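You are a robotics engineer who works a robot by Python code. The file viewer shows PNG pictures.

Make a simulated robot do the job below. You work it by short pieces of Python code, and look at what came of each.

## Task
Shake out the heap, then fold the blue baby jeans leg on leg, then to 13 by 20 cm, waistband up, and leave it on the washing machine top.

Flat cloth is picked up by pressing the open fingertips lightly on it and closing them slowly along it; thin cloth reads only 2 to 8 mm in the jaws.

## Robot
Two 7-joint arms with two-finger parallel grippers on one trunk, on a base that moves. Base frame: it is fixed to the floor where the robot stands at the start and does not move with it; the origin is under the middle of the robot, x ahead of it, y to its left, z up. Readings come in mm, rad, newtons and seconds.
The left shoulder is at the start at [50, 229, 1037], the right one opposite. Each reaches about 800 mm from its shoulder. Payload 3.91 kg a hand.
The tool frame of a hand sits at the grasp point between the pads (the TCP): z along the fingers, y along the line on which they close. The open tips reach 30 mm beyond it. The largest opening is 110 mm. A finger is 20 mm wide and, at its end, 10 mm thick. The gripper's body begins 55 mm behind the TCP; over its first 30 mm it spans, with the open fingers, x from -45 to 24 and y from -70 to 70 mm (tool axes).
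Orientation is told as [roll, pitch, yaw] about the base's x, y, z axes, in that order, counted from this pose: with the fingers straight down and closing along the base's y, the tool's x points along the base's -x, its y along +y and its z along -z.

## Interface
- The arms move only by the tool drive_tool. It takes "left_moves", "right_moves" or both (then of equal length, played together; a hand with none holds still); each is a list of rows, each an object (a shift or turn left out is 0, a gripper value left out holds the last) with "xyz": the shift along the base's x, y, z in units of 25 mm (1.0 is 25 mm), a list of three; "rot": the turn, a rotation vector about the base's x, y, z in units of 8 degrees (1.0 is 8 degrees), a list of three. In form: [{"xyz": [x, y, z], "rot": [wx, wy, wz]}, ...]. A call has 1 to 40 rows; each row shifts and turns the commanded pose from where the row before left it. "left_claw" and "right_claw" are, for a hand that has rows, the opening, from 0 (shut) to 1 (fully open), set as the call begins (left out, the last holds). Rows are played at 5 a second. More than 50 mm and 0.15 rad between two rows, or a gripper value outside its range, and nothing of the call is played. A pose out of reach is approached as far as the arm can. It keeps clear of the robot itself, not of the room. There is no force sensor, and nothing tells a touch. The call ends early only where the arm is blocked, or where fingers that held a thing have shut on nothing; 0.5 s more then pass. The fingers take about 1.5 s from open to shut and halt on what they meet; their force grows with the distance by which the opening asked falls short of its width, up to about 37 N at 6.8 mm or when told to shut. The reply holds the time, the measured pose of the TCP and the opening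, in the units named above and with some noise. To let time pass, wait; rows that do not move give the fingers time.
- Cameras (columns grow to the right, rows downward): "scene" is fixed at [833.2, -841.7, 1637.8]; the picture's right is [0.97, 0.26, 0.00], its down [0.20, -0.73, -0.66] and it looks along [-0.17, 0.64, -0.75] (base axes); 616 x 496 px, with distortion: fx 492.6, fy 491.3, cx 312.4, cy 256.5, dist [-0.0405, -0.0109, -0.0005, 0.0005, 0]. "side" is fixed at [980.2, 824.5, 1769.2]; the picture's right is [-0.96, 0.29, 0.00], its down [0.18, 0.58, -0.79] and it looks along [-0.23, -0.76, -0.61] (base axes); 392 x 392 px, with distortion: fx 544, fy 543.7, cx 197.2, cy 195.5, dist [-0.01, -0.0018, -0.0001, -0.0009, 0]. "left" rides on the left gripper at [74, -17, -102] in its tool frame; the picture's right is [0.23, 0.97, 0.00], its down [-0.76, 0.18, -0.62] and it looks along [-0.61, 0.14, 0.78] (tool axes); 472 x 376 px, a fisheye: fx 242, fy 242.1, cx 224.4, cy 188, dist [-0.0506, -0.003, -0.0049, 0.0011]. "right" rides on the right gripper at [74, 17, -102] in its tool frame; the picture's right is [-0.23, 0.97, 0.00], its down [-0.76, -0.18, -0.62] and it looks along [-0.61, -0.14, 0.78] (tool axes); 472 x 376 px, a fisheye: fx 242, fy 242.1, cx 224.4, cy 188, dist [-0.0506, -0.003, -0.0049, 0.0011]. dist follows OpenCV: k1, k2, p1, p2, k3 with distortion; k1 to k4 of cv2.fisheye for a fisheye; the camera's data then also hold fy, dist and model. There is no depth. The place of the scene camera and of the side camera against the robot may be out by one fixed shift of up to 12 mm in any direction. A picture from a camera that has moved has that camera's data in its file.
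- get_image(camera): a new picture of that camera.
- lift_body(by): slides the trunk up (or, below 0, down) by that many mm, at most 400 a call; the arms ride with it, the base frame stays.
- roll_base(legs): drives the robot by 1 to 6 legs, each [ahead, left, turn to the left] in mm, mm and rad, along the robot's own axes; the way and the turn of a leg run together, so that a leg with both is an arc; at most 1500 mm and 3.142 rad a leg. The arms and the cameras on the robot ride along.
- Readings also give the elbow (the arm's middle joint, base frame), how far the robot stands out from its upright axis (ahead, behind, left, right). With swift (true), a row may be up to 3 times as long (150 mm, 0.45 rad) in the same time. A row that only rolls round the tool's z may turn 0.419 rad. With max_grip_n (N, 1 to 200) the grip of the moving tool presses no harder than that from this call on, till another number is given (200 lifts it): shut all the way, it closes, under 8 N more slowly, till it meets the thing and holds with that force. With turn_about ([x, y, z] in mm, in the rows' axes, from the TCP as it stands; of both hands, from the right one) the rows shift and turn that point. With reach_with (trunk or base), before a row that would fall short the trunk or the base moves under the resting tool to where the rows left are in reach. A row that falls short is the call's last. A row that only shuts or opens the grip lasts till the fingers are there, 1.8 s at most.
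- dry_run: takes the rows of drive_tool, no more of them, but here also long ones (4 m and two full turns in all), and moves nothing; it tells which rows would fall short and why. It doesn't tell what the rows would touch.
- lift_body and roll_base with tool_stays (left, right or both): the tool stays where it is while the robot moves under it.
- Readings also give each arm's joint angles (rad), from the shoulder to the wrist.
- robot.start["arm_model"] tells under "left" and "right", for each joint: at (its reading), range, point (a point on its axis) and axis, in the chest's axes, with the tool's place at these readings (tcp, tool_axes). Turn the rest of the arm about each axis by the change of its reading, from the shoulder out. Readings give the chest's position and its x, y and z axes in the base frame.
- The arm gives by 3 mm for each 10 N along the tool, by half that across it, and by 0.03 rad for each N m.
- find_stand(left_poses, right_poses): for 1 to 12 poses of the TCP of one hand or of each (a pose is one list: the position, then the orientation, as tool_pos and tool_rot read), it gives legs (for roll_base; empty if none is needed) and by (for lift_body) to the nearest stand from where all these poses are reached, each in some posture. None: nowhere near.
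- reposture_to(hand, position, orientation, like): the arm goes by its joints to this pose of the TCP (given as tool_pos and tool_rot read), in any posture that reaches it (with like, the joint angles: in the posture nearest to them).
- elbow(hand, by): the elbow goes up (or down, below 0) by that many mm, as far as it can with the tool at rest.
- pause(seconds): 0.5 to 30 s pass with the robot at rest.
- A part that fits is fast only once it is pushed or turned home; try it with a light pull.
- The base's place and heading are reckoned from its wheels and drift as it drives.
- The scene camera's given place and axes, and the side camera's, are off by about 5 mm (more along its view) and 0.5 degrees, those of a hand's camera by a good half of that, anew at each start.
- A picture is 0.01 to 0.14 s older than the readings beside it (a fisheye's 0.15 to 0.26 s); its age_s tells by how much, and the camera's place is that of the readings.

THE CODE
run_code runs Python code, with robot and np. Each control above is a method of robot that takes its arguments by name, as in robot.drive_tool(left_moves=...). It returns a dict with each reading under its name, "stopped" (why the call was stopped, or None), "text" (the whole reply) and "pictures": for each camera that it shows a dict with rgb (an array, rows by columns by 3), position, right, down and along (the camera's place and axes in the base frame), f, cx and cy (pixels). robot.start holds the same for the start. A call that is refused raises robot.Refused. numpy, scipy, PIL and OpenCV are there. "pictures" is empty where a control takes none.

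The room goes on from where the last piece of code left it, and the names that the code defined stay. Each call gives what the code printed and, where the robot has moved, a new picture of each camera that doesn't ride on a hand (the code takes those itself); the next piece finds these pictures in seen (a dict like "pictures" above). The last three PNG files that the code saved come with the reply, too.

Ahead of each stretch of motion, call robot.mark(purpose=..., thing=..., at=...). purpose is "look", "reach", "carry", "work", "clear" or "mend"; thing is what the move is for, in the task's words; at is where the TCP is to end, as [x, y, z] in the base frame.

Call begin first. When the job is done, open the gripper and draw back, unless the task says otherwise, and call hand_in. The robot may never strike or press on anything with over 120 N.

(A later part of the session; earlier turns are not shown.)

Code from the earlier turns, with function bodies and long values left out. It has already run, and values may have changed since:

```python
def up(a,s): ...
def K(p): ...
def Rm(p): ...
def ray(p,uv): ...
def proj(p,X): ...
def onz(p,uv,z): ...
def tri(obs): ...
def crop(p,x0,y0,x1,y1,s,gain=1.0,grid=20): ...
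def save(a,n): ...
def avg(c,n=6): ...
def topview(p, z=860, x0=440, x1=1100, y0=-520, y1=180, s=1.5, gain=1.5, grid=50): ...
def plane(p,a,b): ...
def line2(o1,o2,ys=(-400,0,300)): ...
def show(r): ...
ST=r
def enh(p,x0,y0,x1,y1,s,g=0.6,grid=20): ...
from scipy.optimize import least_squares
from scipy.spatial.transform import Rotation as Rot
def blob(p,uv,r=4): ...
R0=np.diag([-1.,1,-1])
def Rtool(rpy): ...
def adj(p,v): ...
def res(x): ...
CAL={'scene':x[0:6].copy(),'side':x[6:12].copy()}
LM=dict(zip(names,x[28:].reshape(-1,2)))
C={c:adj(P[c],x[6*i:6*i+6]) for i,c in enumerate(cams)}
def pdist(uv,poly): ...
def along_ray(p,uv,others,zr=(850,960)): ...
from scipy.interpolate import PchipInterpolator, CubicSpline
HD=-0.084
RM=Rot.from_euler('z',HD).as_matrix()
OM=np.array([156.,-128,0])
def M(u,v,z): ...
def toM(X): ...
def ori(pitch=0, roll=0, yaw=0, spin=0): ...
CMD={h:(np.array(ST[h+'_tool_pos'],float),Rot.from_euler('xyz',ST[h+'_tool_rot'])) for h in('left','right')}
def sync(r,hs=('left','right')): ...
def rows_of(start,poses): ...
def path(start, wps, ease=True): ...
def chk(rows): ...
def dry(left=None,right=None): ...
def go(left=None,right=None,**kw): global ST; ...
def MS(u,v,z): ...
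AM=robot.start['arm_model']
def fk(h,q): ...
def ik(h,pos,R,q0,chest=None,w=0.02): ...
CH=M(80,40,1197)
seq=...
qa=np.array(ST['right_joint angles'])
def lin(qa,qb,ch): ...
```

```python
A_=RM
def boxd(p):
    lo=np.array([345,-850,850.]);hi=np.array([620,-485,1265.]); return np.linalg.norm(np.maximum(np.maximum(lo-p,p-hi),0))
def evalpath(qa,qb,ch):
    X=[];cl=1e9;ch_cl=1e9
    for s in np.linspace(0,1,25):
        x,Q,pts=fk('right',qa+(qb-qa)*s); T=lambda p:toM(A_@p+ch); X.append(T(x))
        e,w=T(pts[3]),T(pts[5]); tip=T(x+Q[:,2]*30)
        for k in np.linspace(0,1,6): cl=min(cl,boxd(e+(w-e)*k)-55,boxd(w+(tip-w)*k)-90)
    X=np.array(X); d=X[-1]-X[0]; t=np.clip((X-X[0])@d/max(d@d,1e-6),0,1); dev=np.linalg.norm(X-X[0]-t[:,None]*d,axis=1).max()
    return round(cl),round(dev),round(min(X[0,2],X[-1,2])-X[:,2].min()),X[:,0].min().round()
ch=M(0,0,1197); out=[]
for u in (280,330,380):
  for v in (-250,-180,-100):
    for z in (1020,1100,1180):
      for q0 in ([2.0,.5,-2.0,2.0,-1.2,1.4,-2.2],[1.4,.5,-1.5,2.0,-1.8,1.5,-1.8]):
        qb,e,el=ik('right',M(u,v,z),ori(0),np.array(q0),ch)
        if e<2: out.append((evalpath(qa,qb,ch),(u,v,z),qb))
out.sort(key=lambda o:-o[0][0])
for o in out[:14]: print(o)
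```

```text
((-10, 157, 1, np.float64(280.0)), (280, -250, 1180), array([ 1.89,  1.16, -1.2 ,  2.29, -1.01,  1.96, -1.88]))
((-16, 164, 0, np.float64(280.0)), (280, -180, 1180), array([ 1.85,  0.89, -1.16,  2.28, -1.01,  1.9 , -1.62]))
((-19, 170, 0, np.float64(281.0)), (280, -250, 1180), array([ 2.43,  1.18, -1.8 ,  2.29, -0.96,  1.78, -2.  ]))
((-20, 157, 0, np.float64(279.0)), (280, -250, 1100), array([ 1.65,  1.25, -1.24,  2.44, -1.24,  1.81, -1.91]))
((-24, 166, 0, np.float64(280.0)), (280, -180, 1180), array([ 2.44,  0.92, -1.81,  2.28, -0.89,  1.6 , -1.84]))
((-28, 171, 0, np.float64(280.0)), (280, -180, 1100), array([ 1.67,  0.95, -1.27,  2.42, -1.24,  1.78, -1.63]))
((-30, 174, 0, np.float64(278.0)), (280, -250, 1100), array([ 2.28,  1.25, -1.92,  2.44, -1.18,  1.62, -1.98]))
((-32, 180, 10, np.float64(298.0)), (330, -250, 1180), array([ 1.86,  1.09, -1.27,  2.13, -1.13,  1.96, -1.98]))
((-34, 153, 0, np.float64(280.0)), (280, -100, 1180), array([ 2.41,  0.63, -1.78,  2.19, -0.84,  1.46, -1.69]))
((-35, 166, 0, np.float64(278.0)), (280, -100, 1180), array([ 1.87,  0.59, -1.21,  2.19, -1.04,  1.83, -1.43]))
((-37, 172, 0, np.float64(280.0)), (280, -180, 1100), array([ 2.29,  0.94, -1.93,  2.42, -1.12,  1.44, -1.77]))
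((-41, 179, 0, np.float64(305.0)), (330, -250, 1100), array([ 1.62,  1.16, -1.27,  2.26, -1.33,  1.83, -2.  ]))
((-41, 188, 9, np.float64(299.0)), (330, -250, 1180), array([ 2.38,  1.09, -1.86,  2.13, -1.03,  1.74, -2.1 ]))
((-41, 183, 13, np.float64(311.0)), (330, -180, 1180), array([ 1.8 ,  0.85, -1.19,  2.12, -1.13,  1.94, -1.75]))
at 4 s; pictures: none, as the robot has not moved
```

```python
for ch in (M(80,70,1197),M(80,90,1197)):
  b=toM(ch); out=[]
  for su,sv,sz in [(None,0,0),(300,-260,40),(270,-280,0),(270,-280,80),(250,-300,40)]:
    if su is None: q1=qa
    else:
        q1,e,el=ik('right',M(b[0]+su,b[1]+sv,b[2]+sz),ori(0),qa,ch)
        if e>2: print('no',su,sv,sz,e); continue
    best=[]
    for u in (280,340,400,470):
      for v in (-250,-150,-70):
        for z in (-130,-60,0):
            qb,e,el=ik('right',M(b[0]+u,b[1]+v,b[2]+z),ori(0),np.array([2.0,.5,-1.9,2.0,-1.2,1.4,-2.2]),ch)
            if e<2: best.append((evalpath(q1,qb,ch),(u,v,z),qb))
    best.sort(key=lambda o:-o[0][0]); print(b.round(),(su,sv,sz),q1)
    for o in best[:2]+[[o for o in best if o[1][0]==400][0]]: print('   ',o)
```

```text
[  80.   70. 1197.] (None, 0, 0) [-0.29   2.421  0.717  1.515 -0.756  1.806 -2.649]
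    ((23, 160, 0, np.float64(358.0)), (280, -150, 0), array([ 2.41,  0.81, -1.74,  2.22, -0.84,  1.6 , -1.78]))
    ((19, 164, 0, np.float64(359.0)), (280, -150, -60), array([ 2.32,  0.83, -1.81,  2.34, -0.99,  1.47, -1.72]))
    ((-32, 194, 25, np.float64(411.0)), (400, -150, 0), array([ 2.26,  0.68, -1.82,  1.82, -1.01,  1.64, -2.04]))
[  80.   70. 1197.] (300, -260, 40) [-0.09  2.23  0.67  2.09 -0.74  1.63 -2.33]
    ((72, 88, 0, np.float64(348.0)), (280, -250, -60), array([ 2.29,  1.23, -1.8 ,  2.38, -1.07,  1.71, -1.98]))
    ((70, 88, 9, np.float64(346.0)), (280, -250, 0), array([ 2.4 ,  1.16, -1.73,  2.25, -0.92,  1.83, -1.99]))
    ((36, 108, 6, np.float64(379.0)), (400, -250, -60), array([ 2.2 ,  0.99, -1.91,  1.96, -1.19,  1.63, -2.22]))
[  80.   70. 1197.] (270, -280, 0) [-0.02  2.03  0.62  2.27 -0.84  1.67 -2.25]
    ((72, 46, 0, np.float64(338.0)), (280, -250, -60), array([ 2.29,  1.23, -1.8 ,  2.38, -1.07,  1.71, -1.98]))
    ((69, 50, 0, np.float64(343.0)), (280, -250, -130), array([ 2.14,  1.27, -1.91,  2.46, -1.3 ,  1.58, -1.97]))
    ((36, 59, 32, np.float64(348.0)), (400, -250, 0), array([ 2.29,  0.94, -1.85,  1.85, -1.09,  1.76, -2.24]))
[  80.   70. 1197.] (270, -280, 80) [ 0.04  2.17  0.69  2.05 -0.69  1.8  -2.34]
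    ((72, 79, 0, np.float64(334.0)), (280, -250, -60), array([ 2.29,  1.23, -1.8 ,  2.38, -1.07,  1.71, -1.98]))
    ((71, 80, 2, np.float64(330.0)), (280, -250, 0), array([ 2.4 ,  1.16, -1.73,  2.25, -0.92,  1.83, -1.99]))
    ((36, 97, 1, np.float64(350.0)), (400, -250, -60), array([ 2.2 ,  0.99, -1.91,  1.96, -1.19,  1.63, -2.22]))
[  80.   70. 1197.] (250, -300, 40) [ 0.08  1.98  0.66  2.2  -0.78  1.85 -2.27]
    ((72, 45, 0, np.float64(326.0)), (280, -250, -60), array([ 2.29,  1.23, -1.8 ,  2.38, -1.07,  1.71, -1.98]))
    ((69, 47, 0, np.float64(329.0)), (280, -250, -130), array([ 2.14,  1.27, -1.91,  2.46, -1.3 ,  1.58, -1.97]))
    ((36, 58, 18, np.float64(329.0)), (400, -250, 0), array([ 2.29,  0.94, -1.85,  1.85, -1.09,  1.76, -2.24]))
[  80.   90. 1197.] (None, 0, 0) [-0.29   2.421  0.717  1.515 -0.756  1.806 -2.649]
    ((40, 160, 0, np.float64(358.0)), (280, -150, 0), array([ 2.41,  0.81, -1.74,  2.22, -0.84,  1.6 , -1.78]))
    ((37, 164, 0, np.float64(359.0)), (280, -150, -60), array([ 2.32,  0.83, -1.81,  2.34, -0.99,  1.47, -1.72]))
    ((-16, 201, 0, np.float64(416.0)), (400, -150, -60), array([ 2.18,  0.7 , -1.88,  1.93, -1.11,  1.52, -2.  ]))
[  80.   90. 1197.] (300, -260, 40) [-0.09  2.23  0.67  2.09 -0.74  1.63 -2.33]
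    ((80, 88, 0, np.float64(348.0)), (280, -250, -60), array([ 2.29,  1.23, -1.8 ,  2.38, -1.07,  1.71, -1.98]))
    ((79, 88, 9, np.float64(346.0)), (280, -250, 0), array([ 2.4 ,  1.16, -1.73,  2.25, -0.92,  1.83, -1.99]))
    ((51, 110, 26, np.float64(377.0)), (400, -250, 0), array([ 2.29,  0.94, -1.85,  1.85, -1.09,  1.76, -2.24]))
[  80.   90. 1197.] (270, -280, 0) [-0.02  2.03  0.62  2.27 -0.84  1.67 -2.25]
    ((79, 46, 0, np.float64(338.0)), (280, -250, -60), array([ 2.29,  1.23, -1.8 ,  2.38, -1.07,  1.71, -1.98]))
    ((76, 50, 0, np.float64(343.0)), (280, -250, -130), array([ 2.14,  1.27, -1.91,  2.46, -1.3 ,  1.58, -1.97]))
    ((49, 57, 7, np.float64(348.0)), (400, -250, -60), array([ 2.2 ,  0.99, -1.91,  1.96, -1.19,  1.63, -2.22]))
[  80.   90. 1197.] (270, -280, 80) [ 0.04  2.17  0.69  2.05 -0.69  1.8  -2.34]
    ((80, 79, 0, np.float64(334.0)), (280, -250, -60), array([ 2.29,  1.23, -1.8 ,  2.38, -1.07,  1.71, -1.98]))
    ((79, 80, 2, np.float64(330.0)), (280, -250, 0), array([ 2.4 ,  1.16, -1.73,  2.25, -0.92,  1.83, -1.99]))
    ((51, 101, 13, np.float64(350.0)), (400, -250, 0), array([ 2.29,  0.94, -1.85,  1.85, -1.09,  1.76, -2.24]))
[  80.   90. 1197.] (250, -300, 40) [ 0.08  1.98  0.66  2.2  -0.78  1.85 -2.27]
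    ((79, 45, 0, np.float64(326.0)), (280, -250, -60), array([ 2.29,  1.23, -1.8 ,  2.38, -1.07,  1.71, -1.98]))
    ((76, 47, 0, np.float64(329.0)), (280, -250, -130), array([ 2.14,  1.27, -1.91,  2.46, -1.3 ,  1.58, -1.97]))
    ((49, 55, 2, np.float64(329.0)), (400, -250, -60), array([ 2.2 ,  0.99, -1.91,  1.96, -1.19,  1.63, -2.22]))
at 4 s; pictures: none, as the robot has not moved
```

```python
def cam(c,n=6):
    p=avg(c,n); return adj(p,CAL[c]) if c in CAL else p
robot.mark(purpose='reach',thing='blue baby jeans',at=M(475,-230,1320).tolist())
r=robot.lift_body(by=60); ST=r; sync(r); print(r['stopped'],r['chest position'])
D=cam('side'); save(crop(D,270,200,392,392,6,1.8),'a.png')
```

```text
None [157.4, -128.7, 1197.3]
at 5 s; pictures: scene, side, a.png
```

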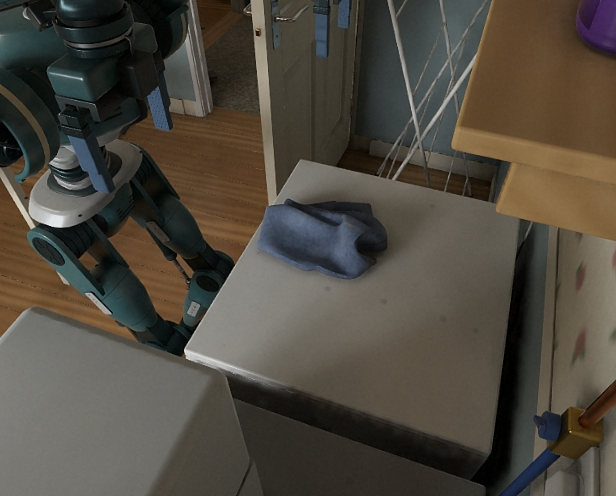

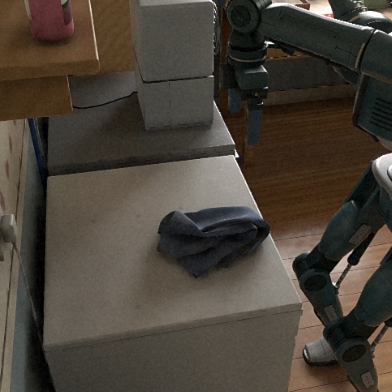

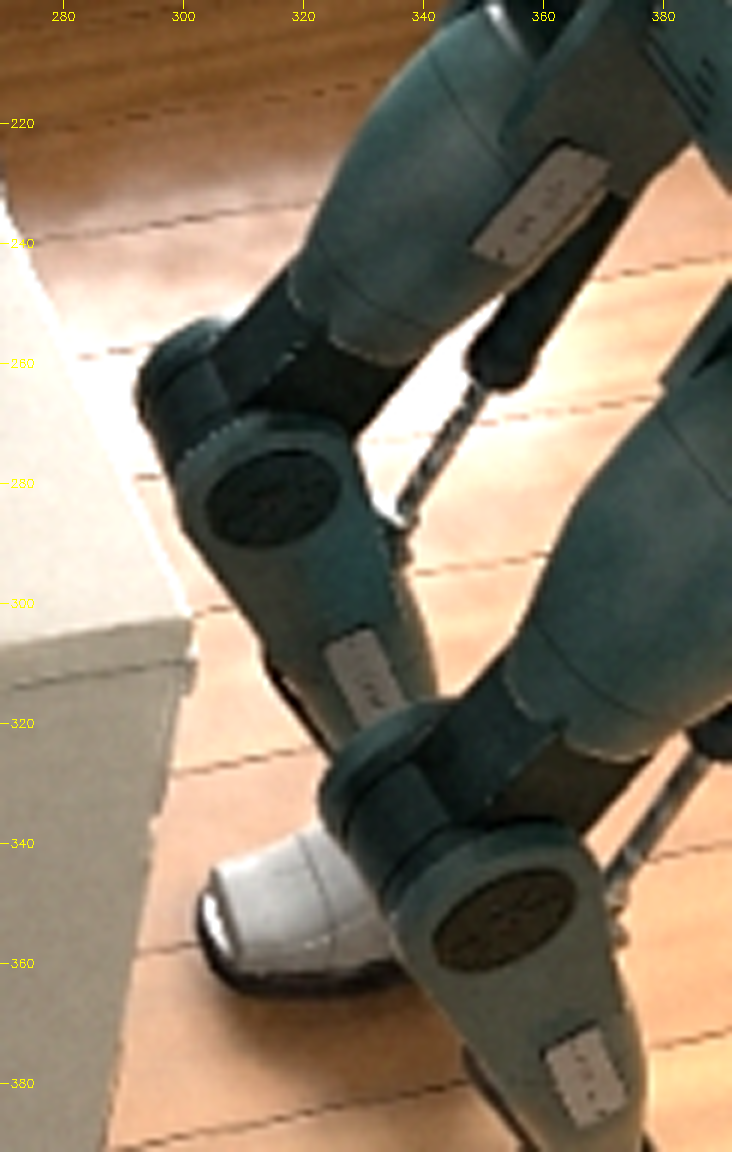

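```python
robot.mark(purpose='reach',thing='blue baby jeans',at=M(380,-190,1237).tolist())
r=robot.roll_base(legs=[[80,70,0]]); ST=r; sync(r); show(r); print(toM(r['chest position']))
b=toM(r['chest position'])
ps=path(CMD['right'],[(6,M(b[0]+300,b[1]-260,b[2]+40),ori(0))]); d=dry(right=ps)
if r['stopped'] is None and 'every row' in d['text']:
    r=go(right=ps); print(r['right_joint angles'])
    q1=np.array(r['right_joint angles']); ch=np.array(r['chest position'])
    for t in [(290,-230,-60),(310,-200,-80),(330,-200,-80)]:
        qb,e,el=ik('right',M(b[0]+t[0],b[1]+t[1],b[2]+t[2]),ori(0),np.array([2.0,.8,-1.8,2.2,-1.2,1.5,-2.0]),ch); print(t,qb,e,el,evalpath(q1,qb,ch))
```

```text
stopped stopped in leg 1: the robot was blocked; the commanded pose is now the measured one
time 9.7
left_tool_pos [664.0, 1.2, 1264.2]
left_tool_rot [-0.002, -0.009, -0.082]
left_gripper_width 109.9
right_tool_pos [539.1, -451.3, 1320.2]
right_tool_rot [0.002, -0.005, -0.087]
right_gripper_width 109.9
left_elbow [448.9, 206.9, 1401.0]
right_elbow [267.2, -553.0, 1424.8]
chest position [170.0, -119.2, 1197.0]
robot x, y, heading [168.9, -121.4, -0.081]
[  13.212    9.944 1197.   ]
every row is in reach
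at 10 s; pictures: scene, side
```

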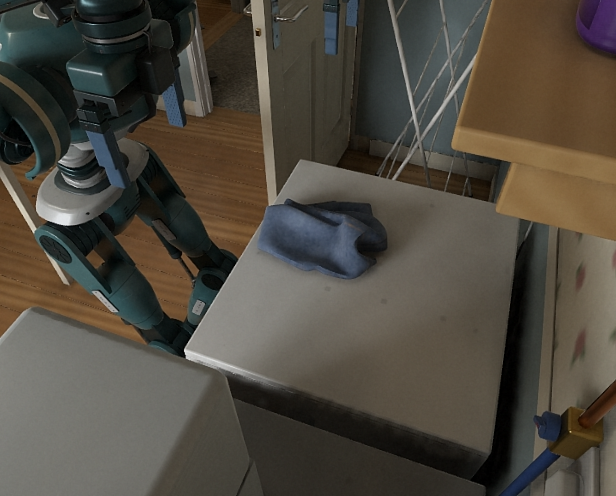

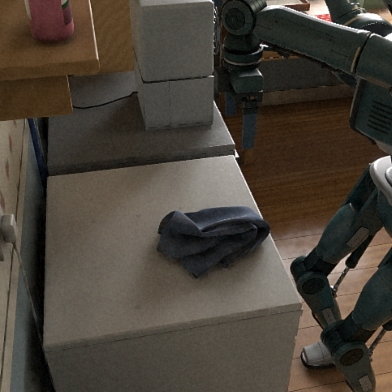

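```python
b=toM(ST['chest position'])
pl=path(CMD['left'],[(6,M(590,30,1130),ori(12,0,-14,36)),(12,M(640,-35,1005),ori(20,0,-24,62))])
pr=path(CMD['right'],[(12,M(b[0]+285,b[1]-265,b[2]+30),ori(0))])
d=dry(left=pl,right=pr); print(chk(rows_of(CMD['left'],pl)))
q1,e,el=ik('right',pr[-1][0],pr[-1][1],np.array(ST['right_joint angles'])); ch=np.array(ST['chest position'])
for t in [(280,-250,-60),(300,-230,-80),(330,-230,-80)]:
    qb,e,el=ik('right',M(b[0]+t[0],b[1]+t[1],b[2]+t[2]),ori(0),np.array([2.0,.8,-1.8,2.2,-1.2,1.5,-2.0]),ch); print(t,qb,e,el,evalpath(q1,qb,ch))
if 'every row' in d['text']:
    robot.mark(purpose='reach',thing='blue baby jeans',at=pl[-1][0].tolist())
    r=go(left=pl,right=pr,left_claw=0.6)
    L2=cam('left',12); save(enh(L2,60,20,360,260,4,0.9),'a.png')
```

```text
every row is in reach
(np.float64(44.4), np.float64(0.088))
(280, -250, -60) [ 2.2   1.23 -1.7   2.38 -1.08  1.74 -1.97] 0.0 [ 164. -505. 1267.] (65, 73, 0, np.float64(276.0))
(300, -230, -80) [ 2.15  1.14 -1.75  2.35 -1.16  1.65 -1.94] 0.0 [ 189. -492. 1275.] (57, 76, 0, np.float64(286.0))
(330, -230, -80) [ 2.12  1.09 -1.77  2.24 -1.19  1.64 -2.  ] 0.0 [ 203. -484. 1278.] (43, 80, 0, np.float64(293.0))
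left M [ 639.   -35.5 1005. ] err [-1.  -0.4 -0. ] 0.006 w 66.7 elbow [ 363.  185. 1255.]
right M [ 297.3 -255.9 1226.7] err [-1.  -0.7 -0.3] 0.007 w 109.9 elbow [  87. -467. 1382.]
stopped None t 12.6 chest [168.9, -119.5, 1197.2]
at 13 s; pictures: scene, side, a.png
```

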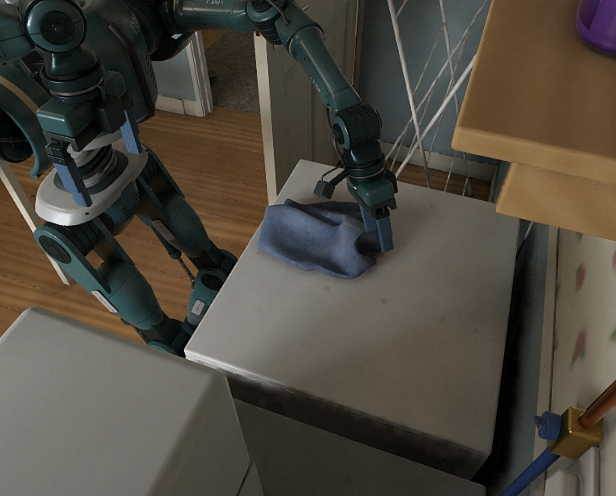

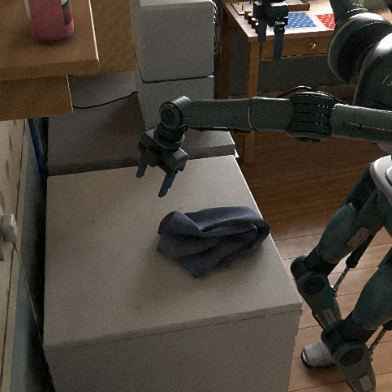

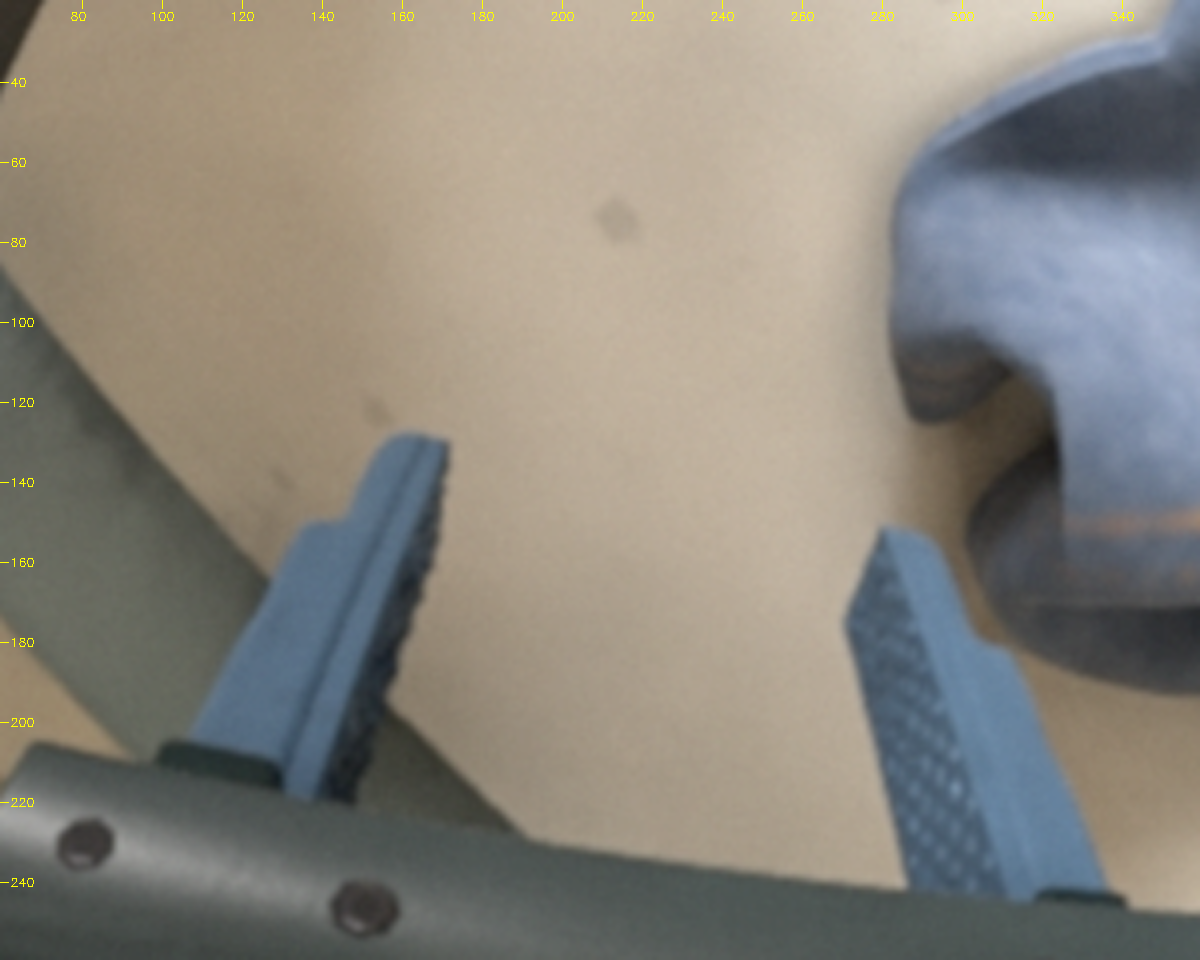

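```python
qb,e,el=ik('right',M(b[0]+280,b[1]-250,b[2]-60),ori(0),np.array([2.0,.8,-1.8,2.2,-1.2,1.5,-2.0]))
tp=M(b[0]+280,b[1]-250,b[2]-60)
robot.mark(purpose='reach',thing='blue baby jeans',at=tp.tolist())
try:
    r=robot.reposture_to(hand='right',position=tp.tolist(),orientation=ori(0).as_euler('xyz').tolist(),like=qb.tolist()); ST=r; sync(r,['right']); show(r); print(r['right_joint angles'])
except robot.Refused as e: print('refused',e)
L2=cam('left',16); save(enh(L2,260,0,472,220,5,0.8),'a.png')
for k,uv in [('s2',(214,74)),('s4',(153,122)),('s5',(130,139))]: print(k,onz(L2,uv,856).round(1),LM[k].round(1))
S0,D0=C['scene'],C['side']
print('A',tri([(S0,(376,261)),(D0,(158,232)),(L2,(291,124))]))
for uv in [(287,121),(283,105),(282,85),(286,66),(300,48),(330,33),(302,102),(311,111),(323,118),(325,150)]:
    print(uv,along_ray(L2,uv,[(S0,[(366,229),(360,234),(356,238),(354,242),(356,247),(359,251),(364,255),(370,257),(375,258),(376,262),(368,268),(360,275),(350,279),(335,277),(320,270)])]))
```

```text
stopped None
time 17.4
left_tool_pos [789.6, -216.9, 1005.5]
left_tool_rot [-0.306, -0.159, 0.6]
left_gripper_width 66.7
right_tool_pos [427.3, -391.8, 1137.3]
right_tool_rot [0.003, -0.002, -0.085]
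right_gripper_width 109.9
left_elbow [533.0, 26.9, 1254.1]
right_elbow [271.0, -644.1, 1276.0]
chest position [168.8, -119.5, 1197.2]
robot x, y, heading [168.5, -121.4, -0.081]
[2.295, 1.225, -1.799, 2.375, -1.075, 1.709, -1.981]
s2 [[ 828.2 -266.8  856. ]] [ 826.6 -265.6]
s4 [[ 945.5 -278.9  856. ]] [ 942.3 -276.6]
s5 [[1007.6 -289.8  856. ]] [1004.  -288.3]
A (array([ 794.1, -175.7,  866.4]), [1.1, 0.6, 1.0])
(287, 121) (array([ 788., -186.,  886.]), array([0.1]))
(283, 105) (array([ 769., -210.,  918.]), array([0.]))
(282, 85) (array([ 774., -215.,  867.]), array([0.1]))
(286, 66) (array([ 759., -228.,  862.]), array([0.]))
(300, 48) (array([ 736., -235.,  862.]), array([0.1]))
(330, 33) (array([ 702., -232.,  865.]), array([0.]))
(302, 102) (array([ 753., -207.,  927.]), array([1.5]))
(311, 111) (array([ 756., -190.,  907.]), array([0.]))
(323, 118) (array([ 748., -185.,  921.]), array([0.]))
(325, 150) (array([ 759., -164.,  930.]), array([0.]))
at 17 s; pictures: scene, side, a.png
```

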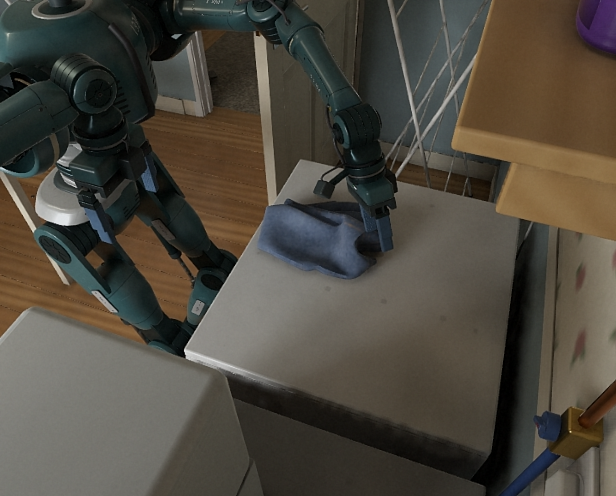

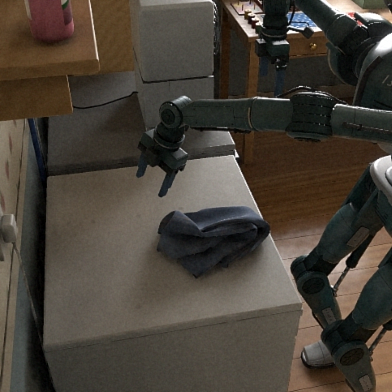

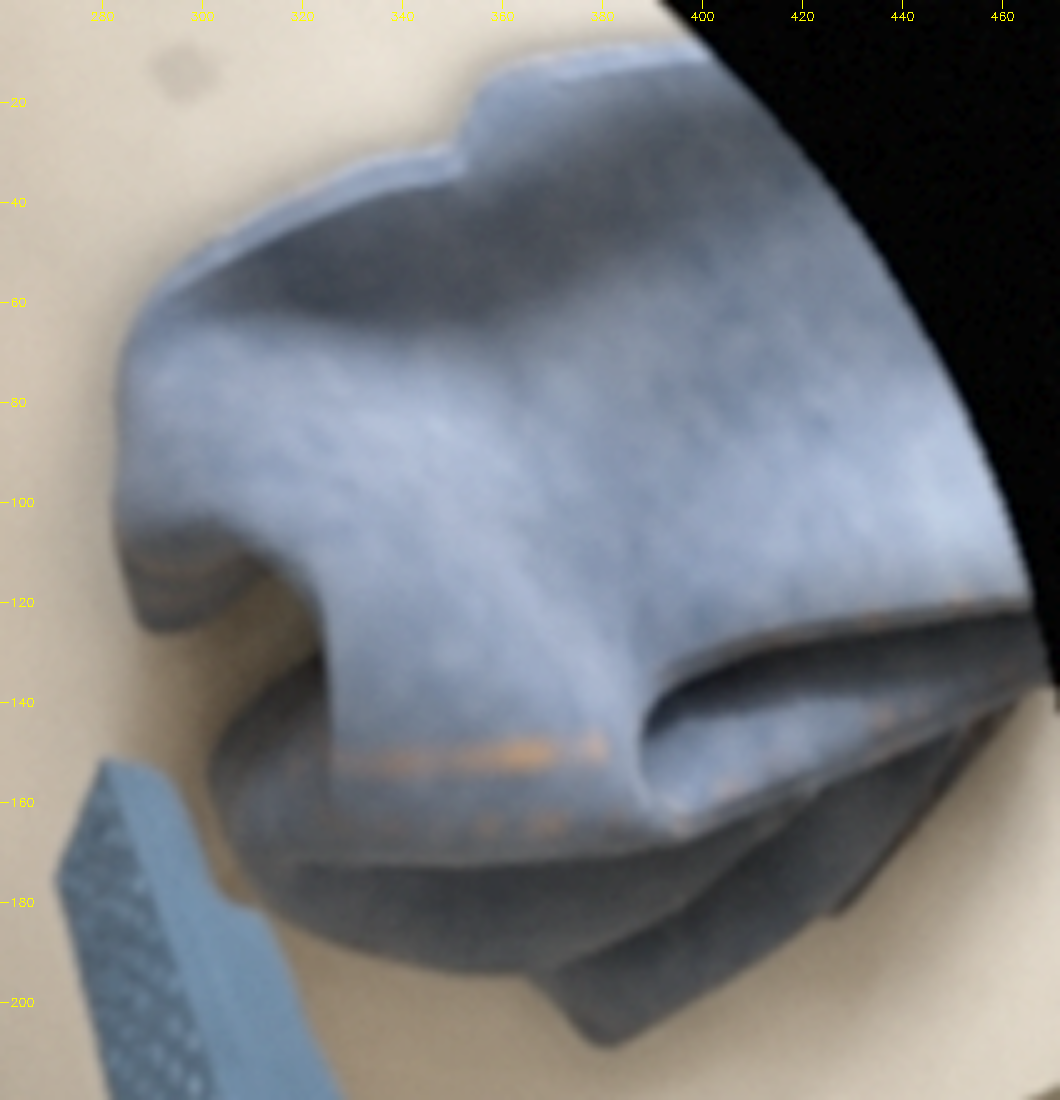

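```python
Rg=ori(10,0,-22,0); zt=(Rg.as_matrix()@R0)[:,2]
tip=np.array([777.,-186,858.5]); g=tip-30*zt
pl=path(CMD['left'],[(7,g+[14,-6,88],ori(12,0,-22,6)),(10,g+[8,-3,45],Rg),(14,g,Rg)])
d=dry(left=pl); print(chk(rows_of(CMD['left'],pl)),g)
if 'every row' in d['text']:
    robot.mark(purpose='reach',thing='waistband corner of the jeans',at=g.tolist())
    r=go(left=pl,left_claw=0.55); print(r['left_joint angles'])
    L3=cam('left',8); save(enh(L3,60,20,400,280,3.5,0.8),'a.png')
    save(np.hstack([enh(cam('scene'),310,200,410,300,6,0.8),enh(cam('side'),130,180,230,280,6,0.7)]),'b.png')
```

```text
every row is in reach
(np.float64(16.5), np.float64(0.175)) [ 772.351 -183.65   888.044]
Traceback (most recent call last):
  File "code21", line 8, in <module>
    r=go(left=pl,left_claw=0.55); print(r['left_joint angles'])
  File "code12", line 37, in go
    r=robot.drive_tool(**kw); ST=r
Refused: row 3 steps farther than a row can; nothing moved
at 17 s; pictures: scene, side
```

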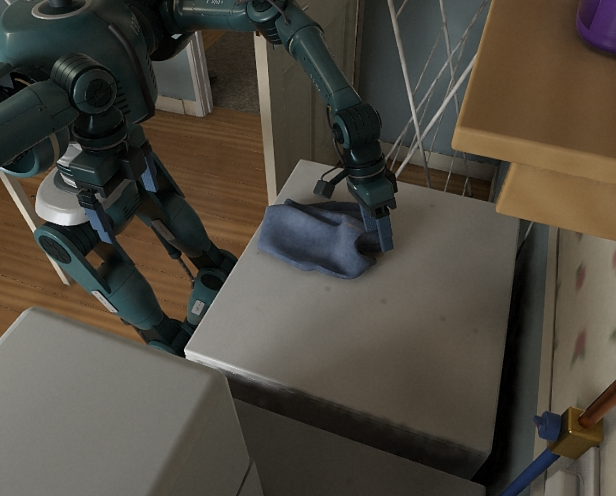

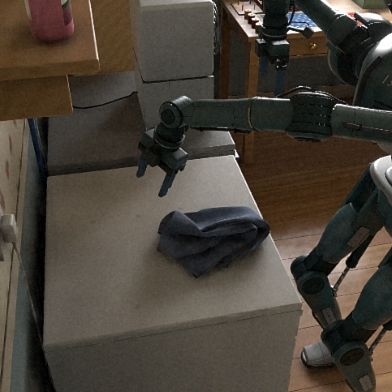

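```python
pl=path(CMD['left'],[(10,g+[14,-6,88],ori(12,0,-22,6)),(13,g+[8,-3,45],Rg),(17,g,Rg)])
print(chk(rows_of(CMD['left'],pl)))
robot.mark(purpose='reach',thing='waistband corner of the jeans',at=g.tolist())
r=go(left=pl,left_claw=0.55); print(r['left_joint angles'])
L3=cam('left',8); save(enh(L3,60,20,400,280,3.5,0.8),'a.png')
save(np.hstack([enh(cam('scene'),310,200,410,300,6,0.8),enh(cam('side'),130,180,230,280,6,0.7)]),'b.png')
```

```text
(np.float64(16.9), np.float64(0.12))
left M [617.4  -4.5 888.8] err [-1.6 -0.6  0.8] 0.004 w 60.4 elbow [ 367.  189. 1176.]
stopped None t 21.1 chest [168.8, -119.6, 1197.2]
[1.538, -0.108, -2.11, 0.712, -1.241, 1.038, -2.738]
at 21 s; pictures: scene, side, a.png, b.png
```

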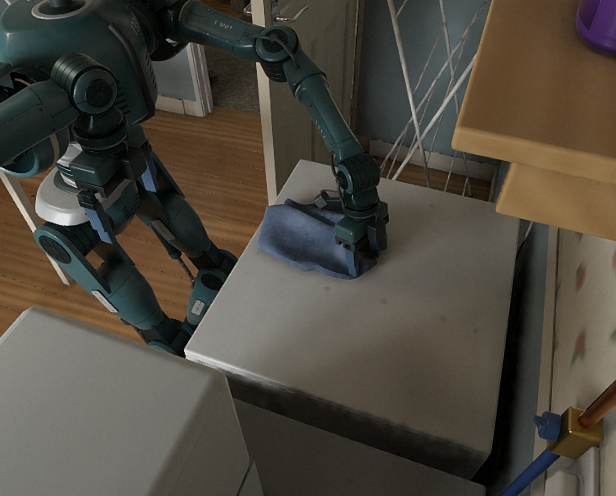

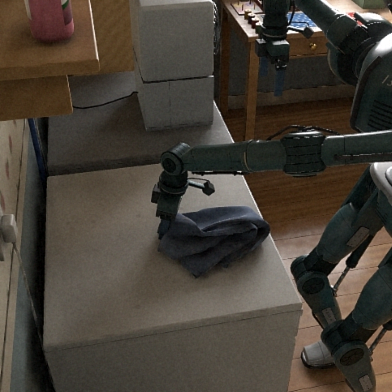

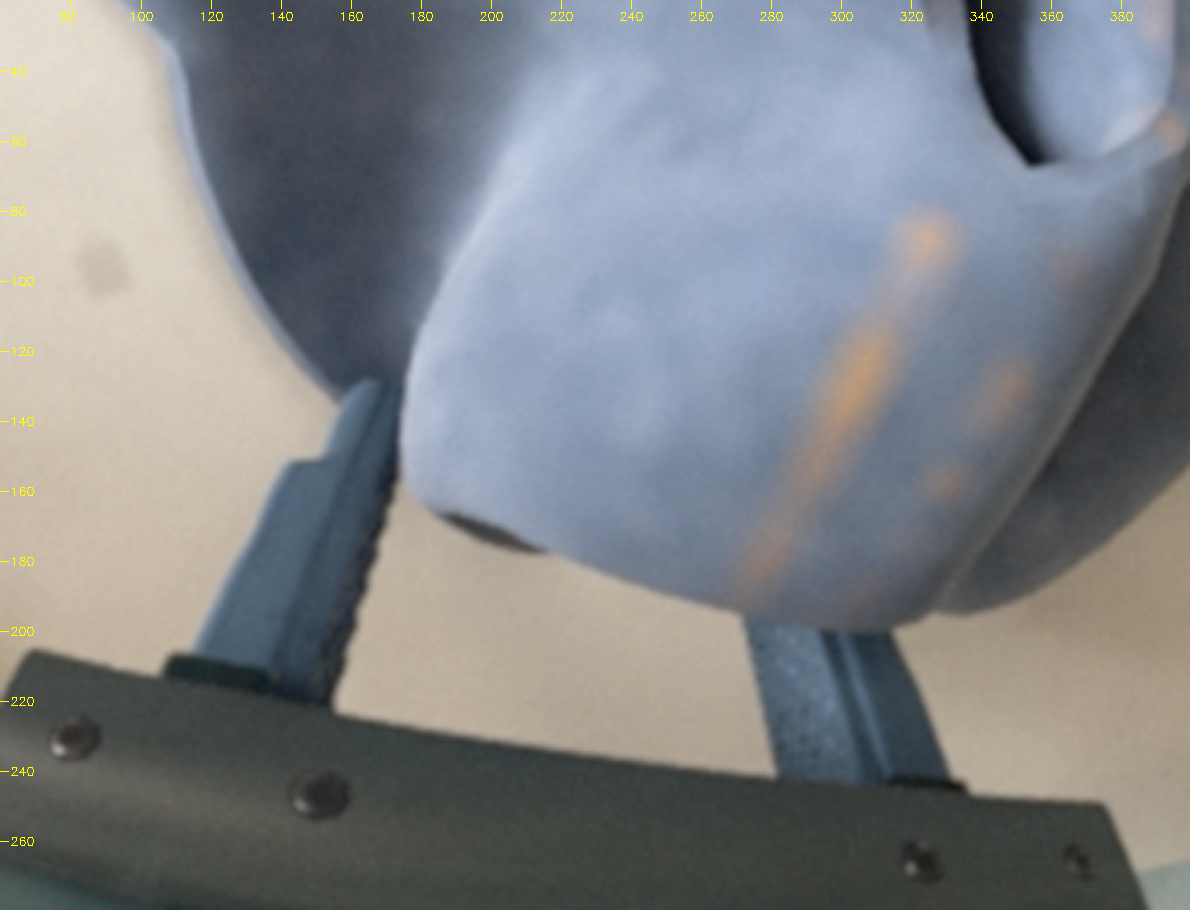

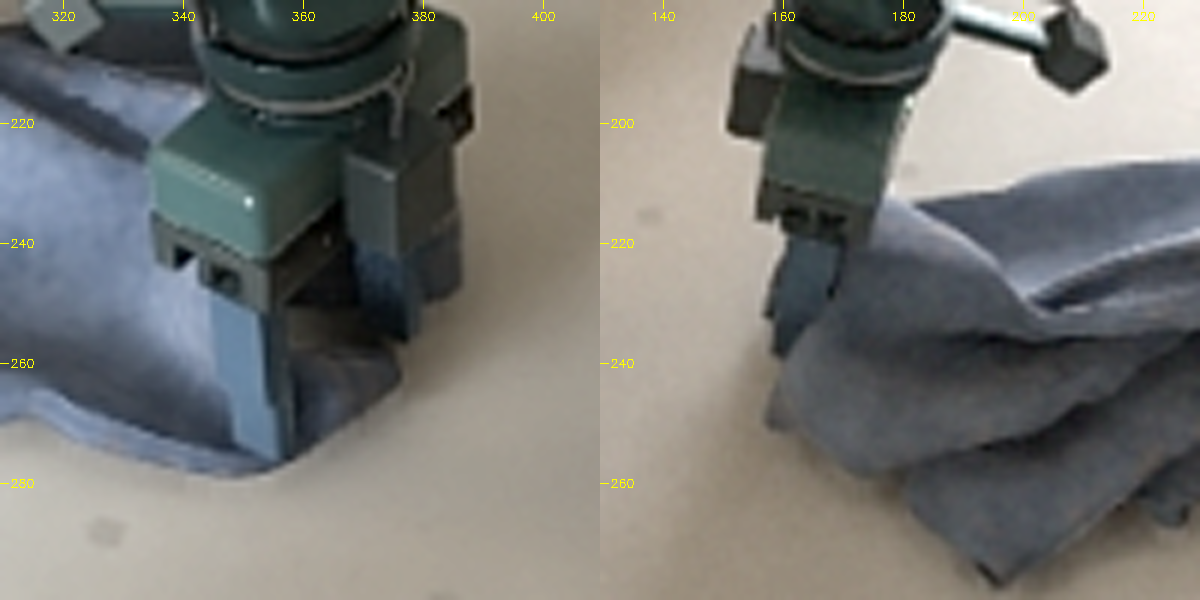

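```python
robot.mark(purpose='reach',thing='waistband corner of the jeans',at=(g+[-3,1.5,-1.5]).tolist())
p0=g+[-3,1.5,-1.5]
r=go(left=[(p0,Rg)]*6,left_claw=0.0)
L3=cam('left',4); save(enh(L3,60,20,400,280,3.5,0.8),'a.png')
save(np.hstack([enh(cam('scene'),310,200,410,300,6,0.8),enh(cam('side'),130,180,230,280,6,0.7)]),'b.png')
```

```text
left M [614.   -3.7 889.7] err [-1.9 -1.   3.2] 0.001 w 6.6 elbow [ 368.  191. 1179.]
stopped None t 22.9 chest [168.2, -119.9, 1196.9]
at 23 s; pictures: scene, side, a.png, b.png
```

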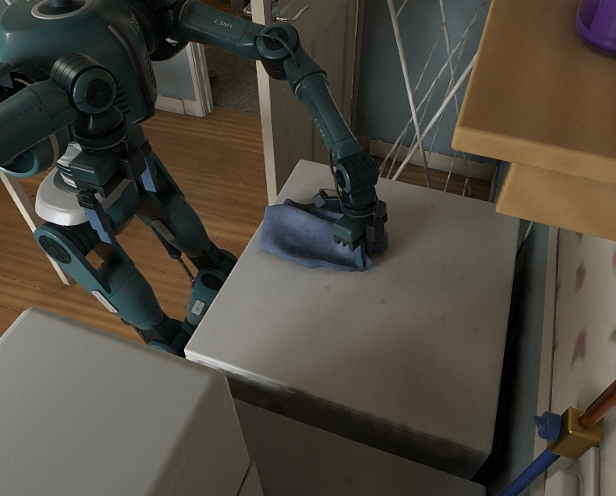

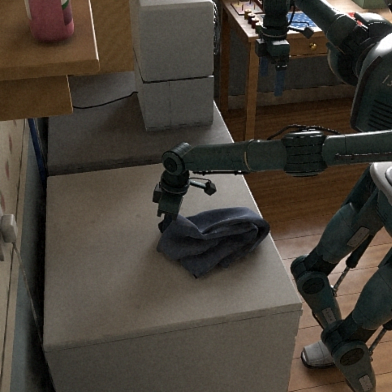

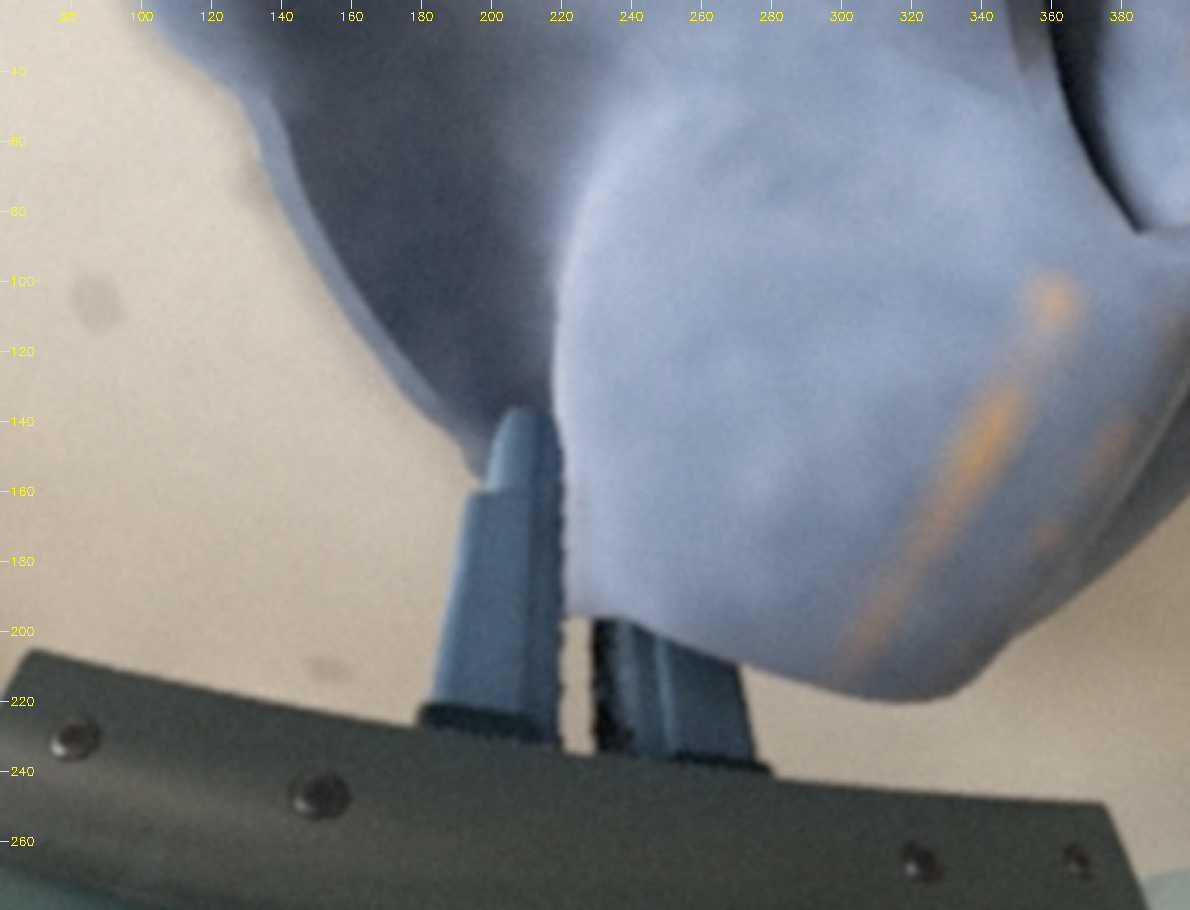

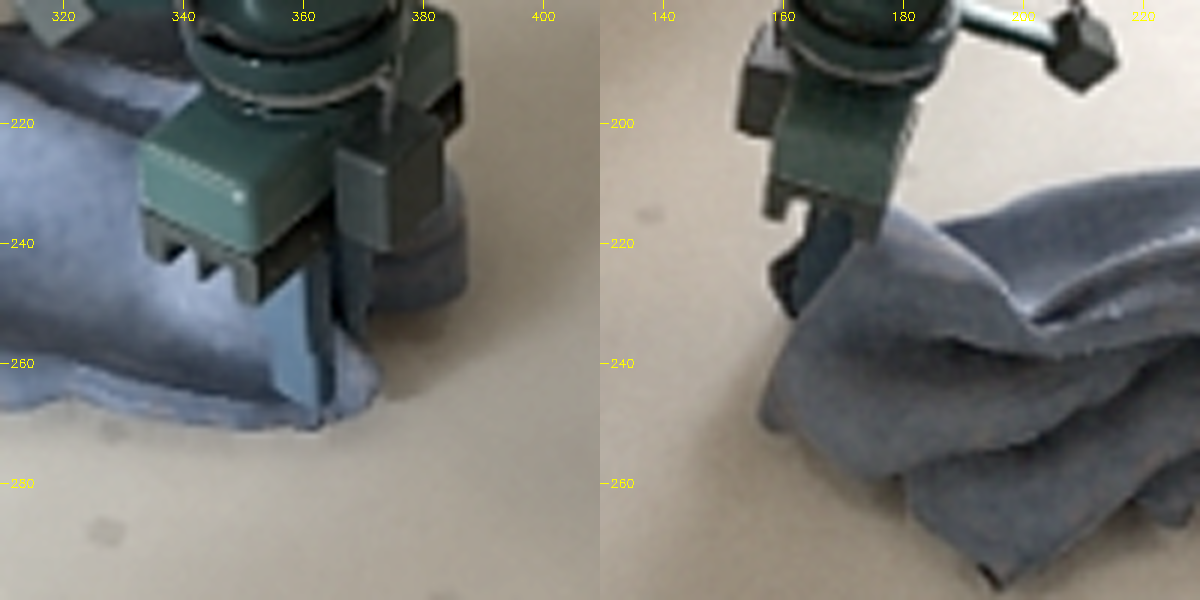

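```python
pl=path(CMD['left'],[(4,M(615,-5,960),ori(12,0,-20)),(16,M(610,10,1300),ori(35,0,0))])
d=dry(left=pl); print(chk(rows_of(CMD['left'],pl)))
robot.mark(purpose='work',thing='lift the heap of jeans',at=pl[-1][0].tolist())
r=go(left=pl)
S,D,L,Rr=cam('scene'),cam('side'),cam('left'),cam('right')
save(enh(S,200,0,460,300,3.5,0.8),'a.png');save(enh(D,80,0,300,280,3.5,0.7),'b.png');save(np.hstack([enh(L,0,0,472,376,1.5,0.9,40),enh(Rr,0,0,472,376,1.5,0.9,40)]),'c.png')
```

```text
every row is in reach
(np.float64(35.8), np.float64(0.058))
left M [ 608.6    9.4 1299.9] err [-1.5 -0.5 -0.1] 0.005 w 6.6 elbow [ 294.  222. 1403.]
stopped None t 26.5 chest [169.0, -119.6, 1197.3]
at 29 s; pictures: scene, side, a.png, b.png, c.png
```

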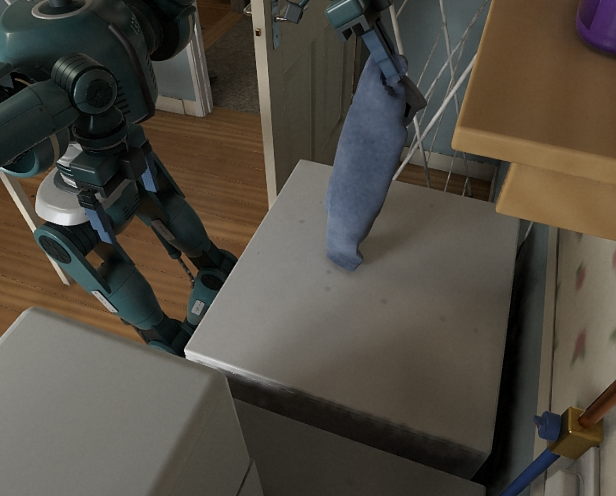

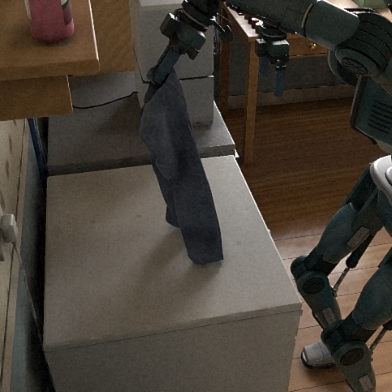

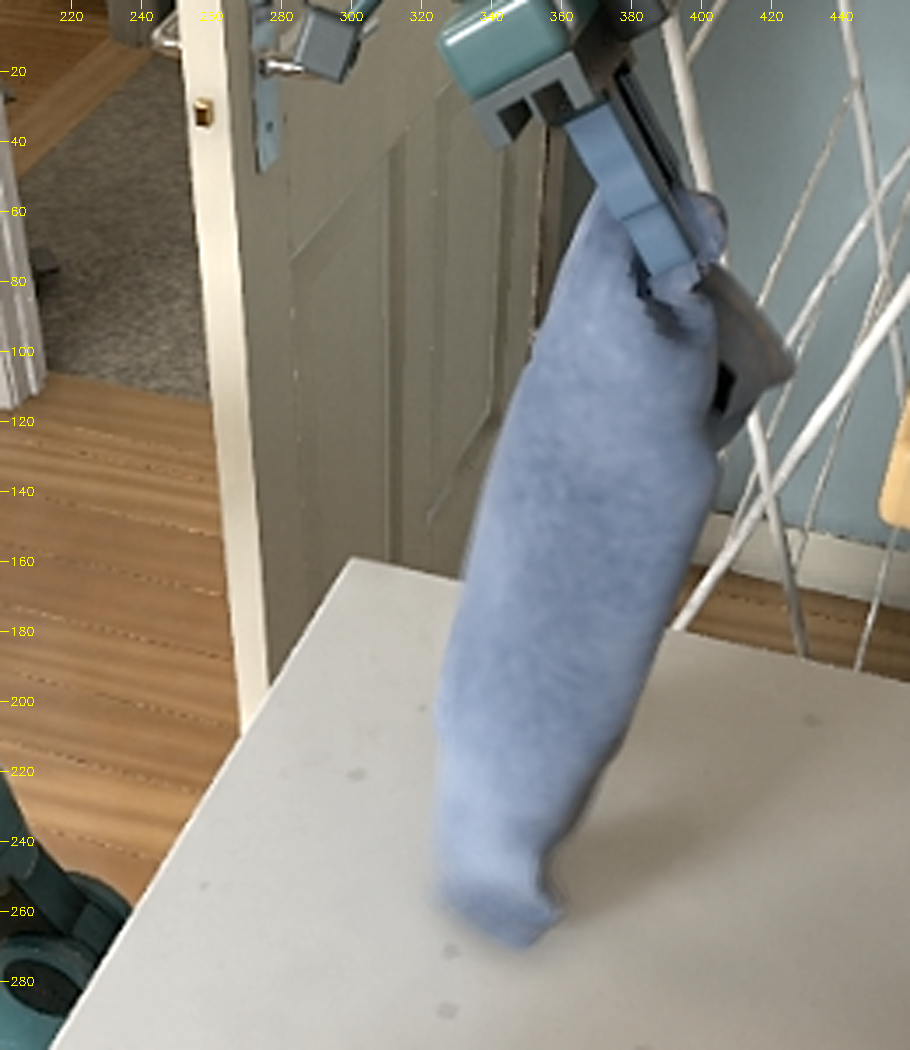

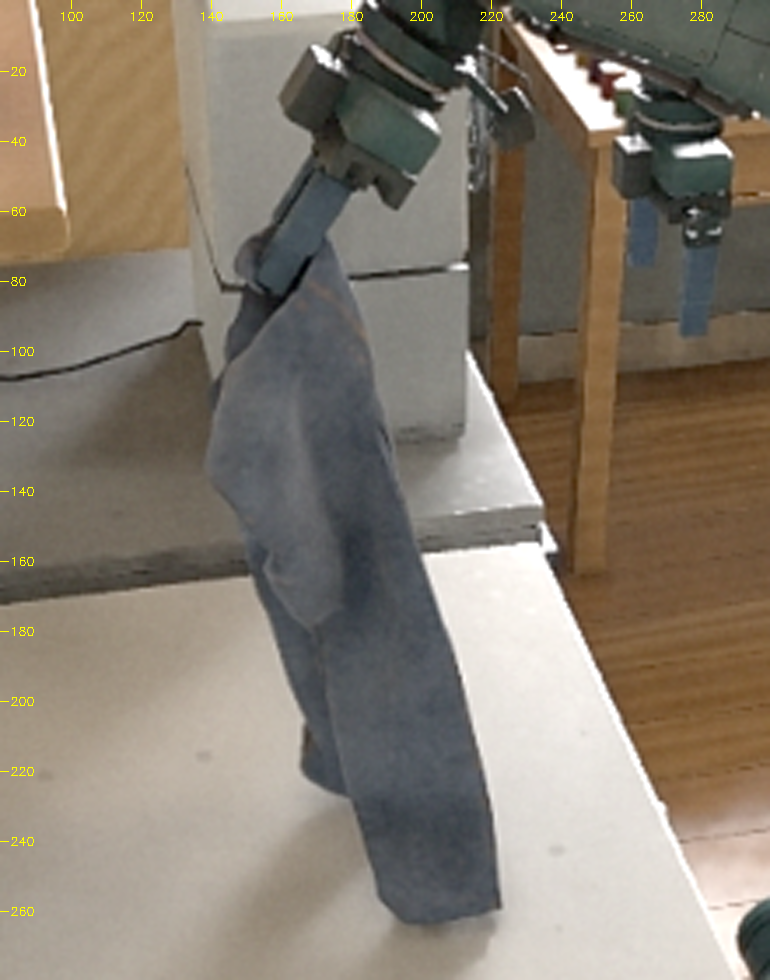

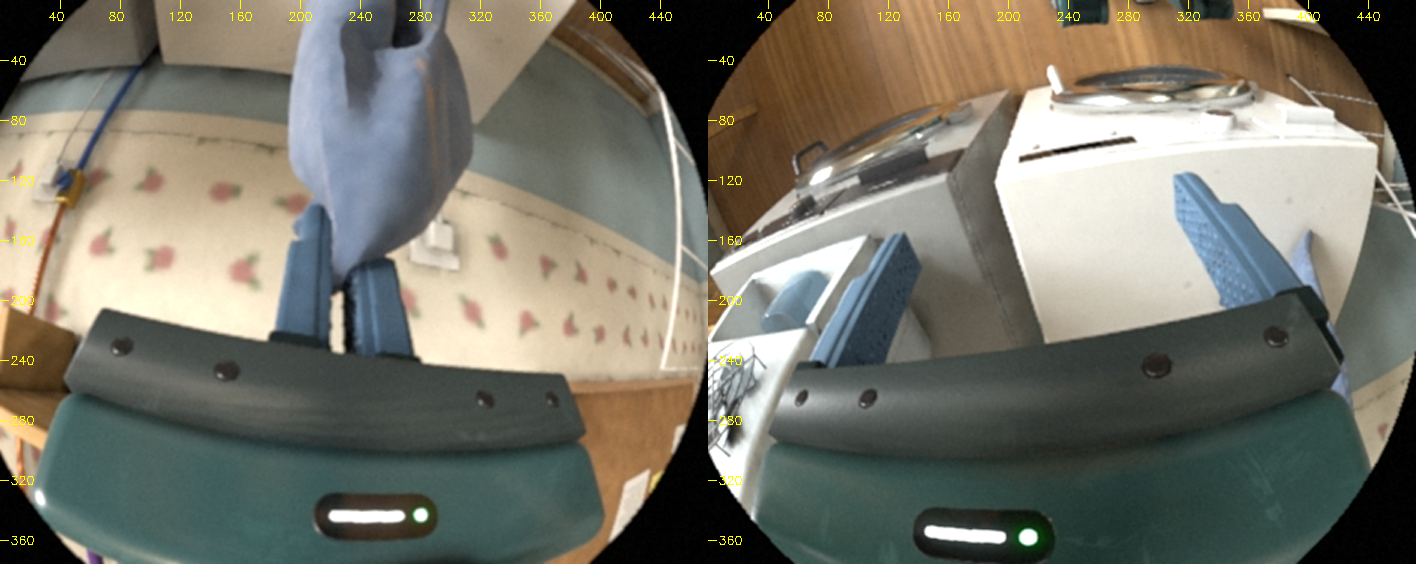

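```python
S,D,L,Rr=cam('scene',14),cam('side',14),cam('left',8),cam('right',8)
save(enh(S,340,30,450,150,8,0.8,10),'a.png');save(enh(D,120,50,220,200,7,0.6,10),'b.png');save(enh(L,150,0,350,220,4.5,1.1,20),'c.png')
for n,a,c in [('B',(426,105),(139,133)),('hem near',(348,270),(168,222)),('low',(404,128),(150,160))]:
    X,e=tri([(S,a),(D,c)]); print(n,toM(X).round(),e)
```

```text
B [ 674.   74. 1196.] [0.8, 0.8]
hem near [601. -35. 862.] [7.7, 7.7]
low [ 650.   85. 1137.] [6.1, 6.1]
at 29 s; pictures: a.png, b.png, c.png
```

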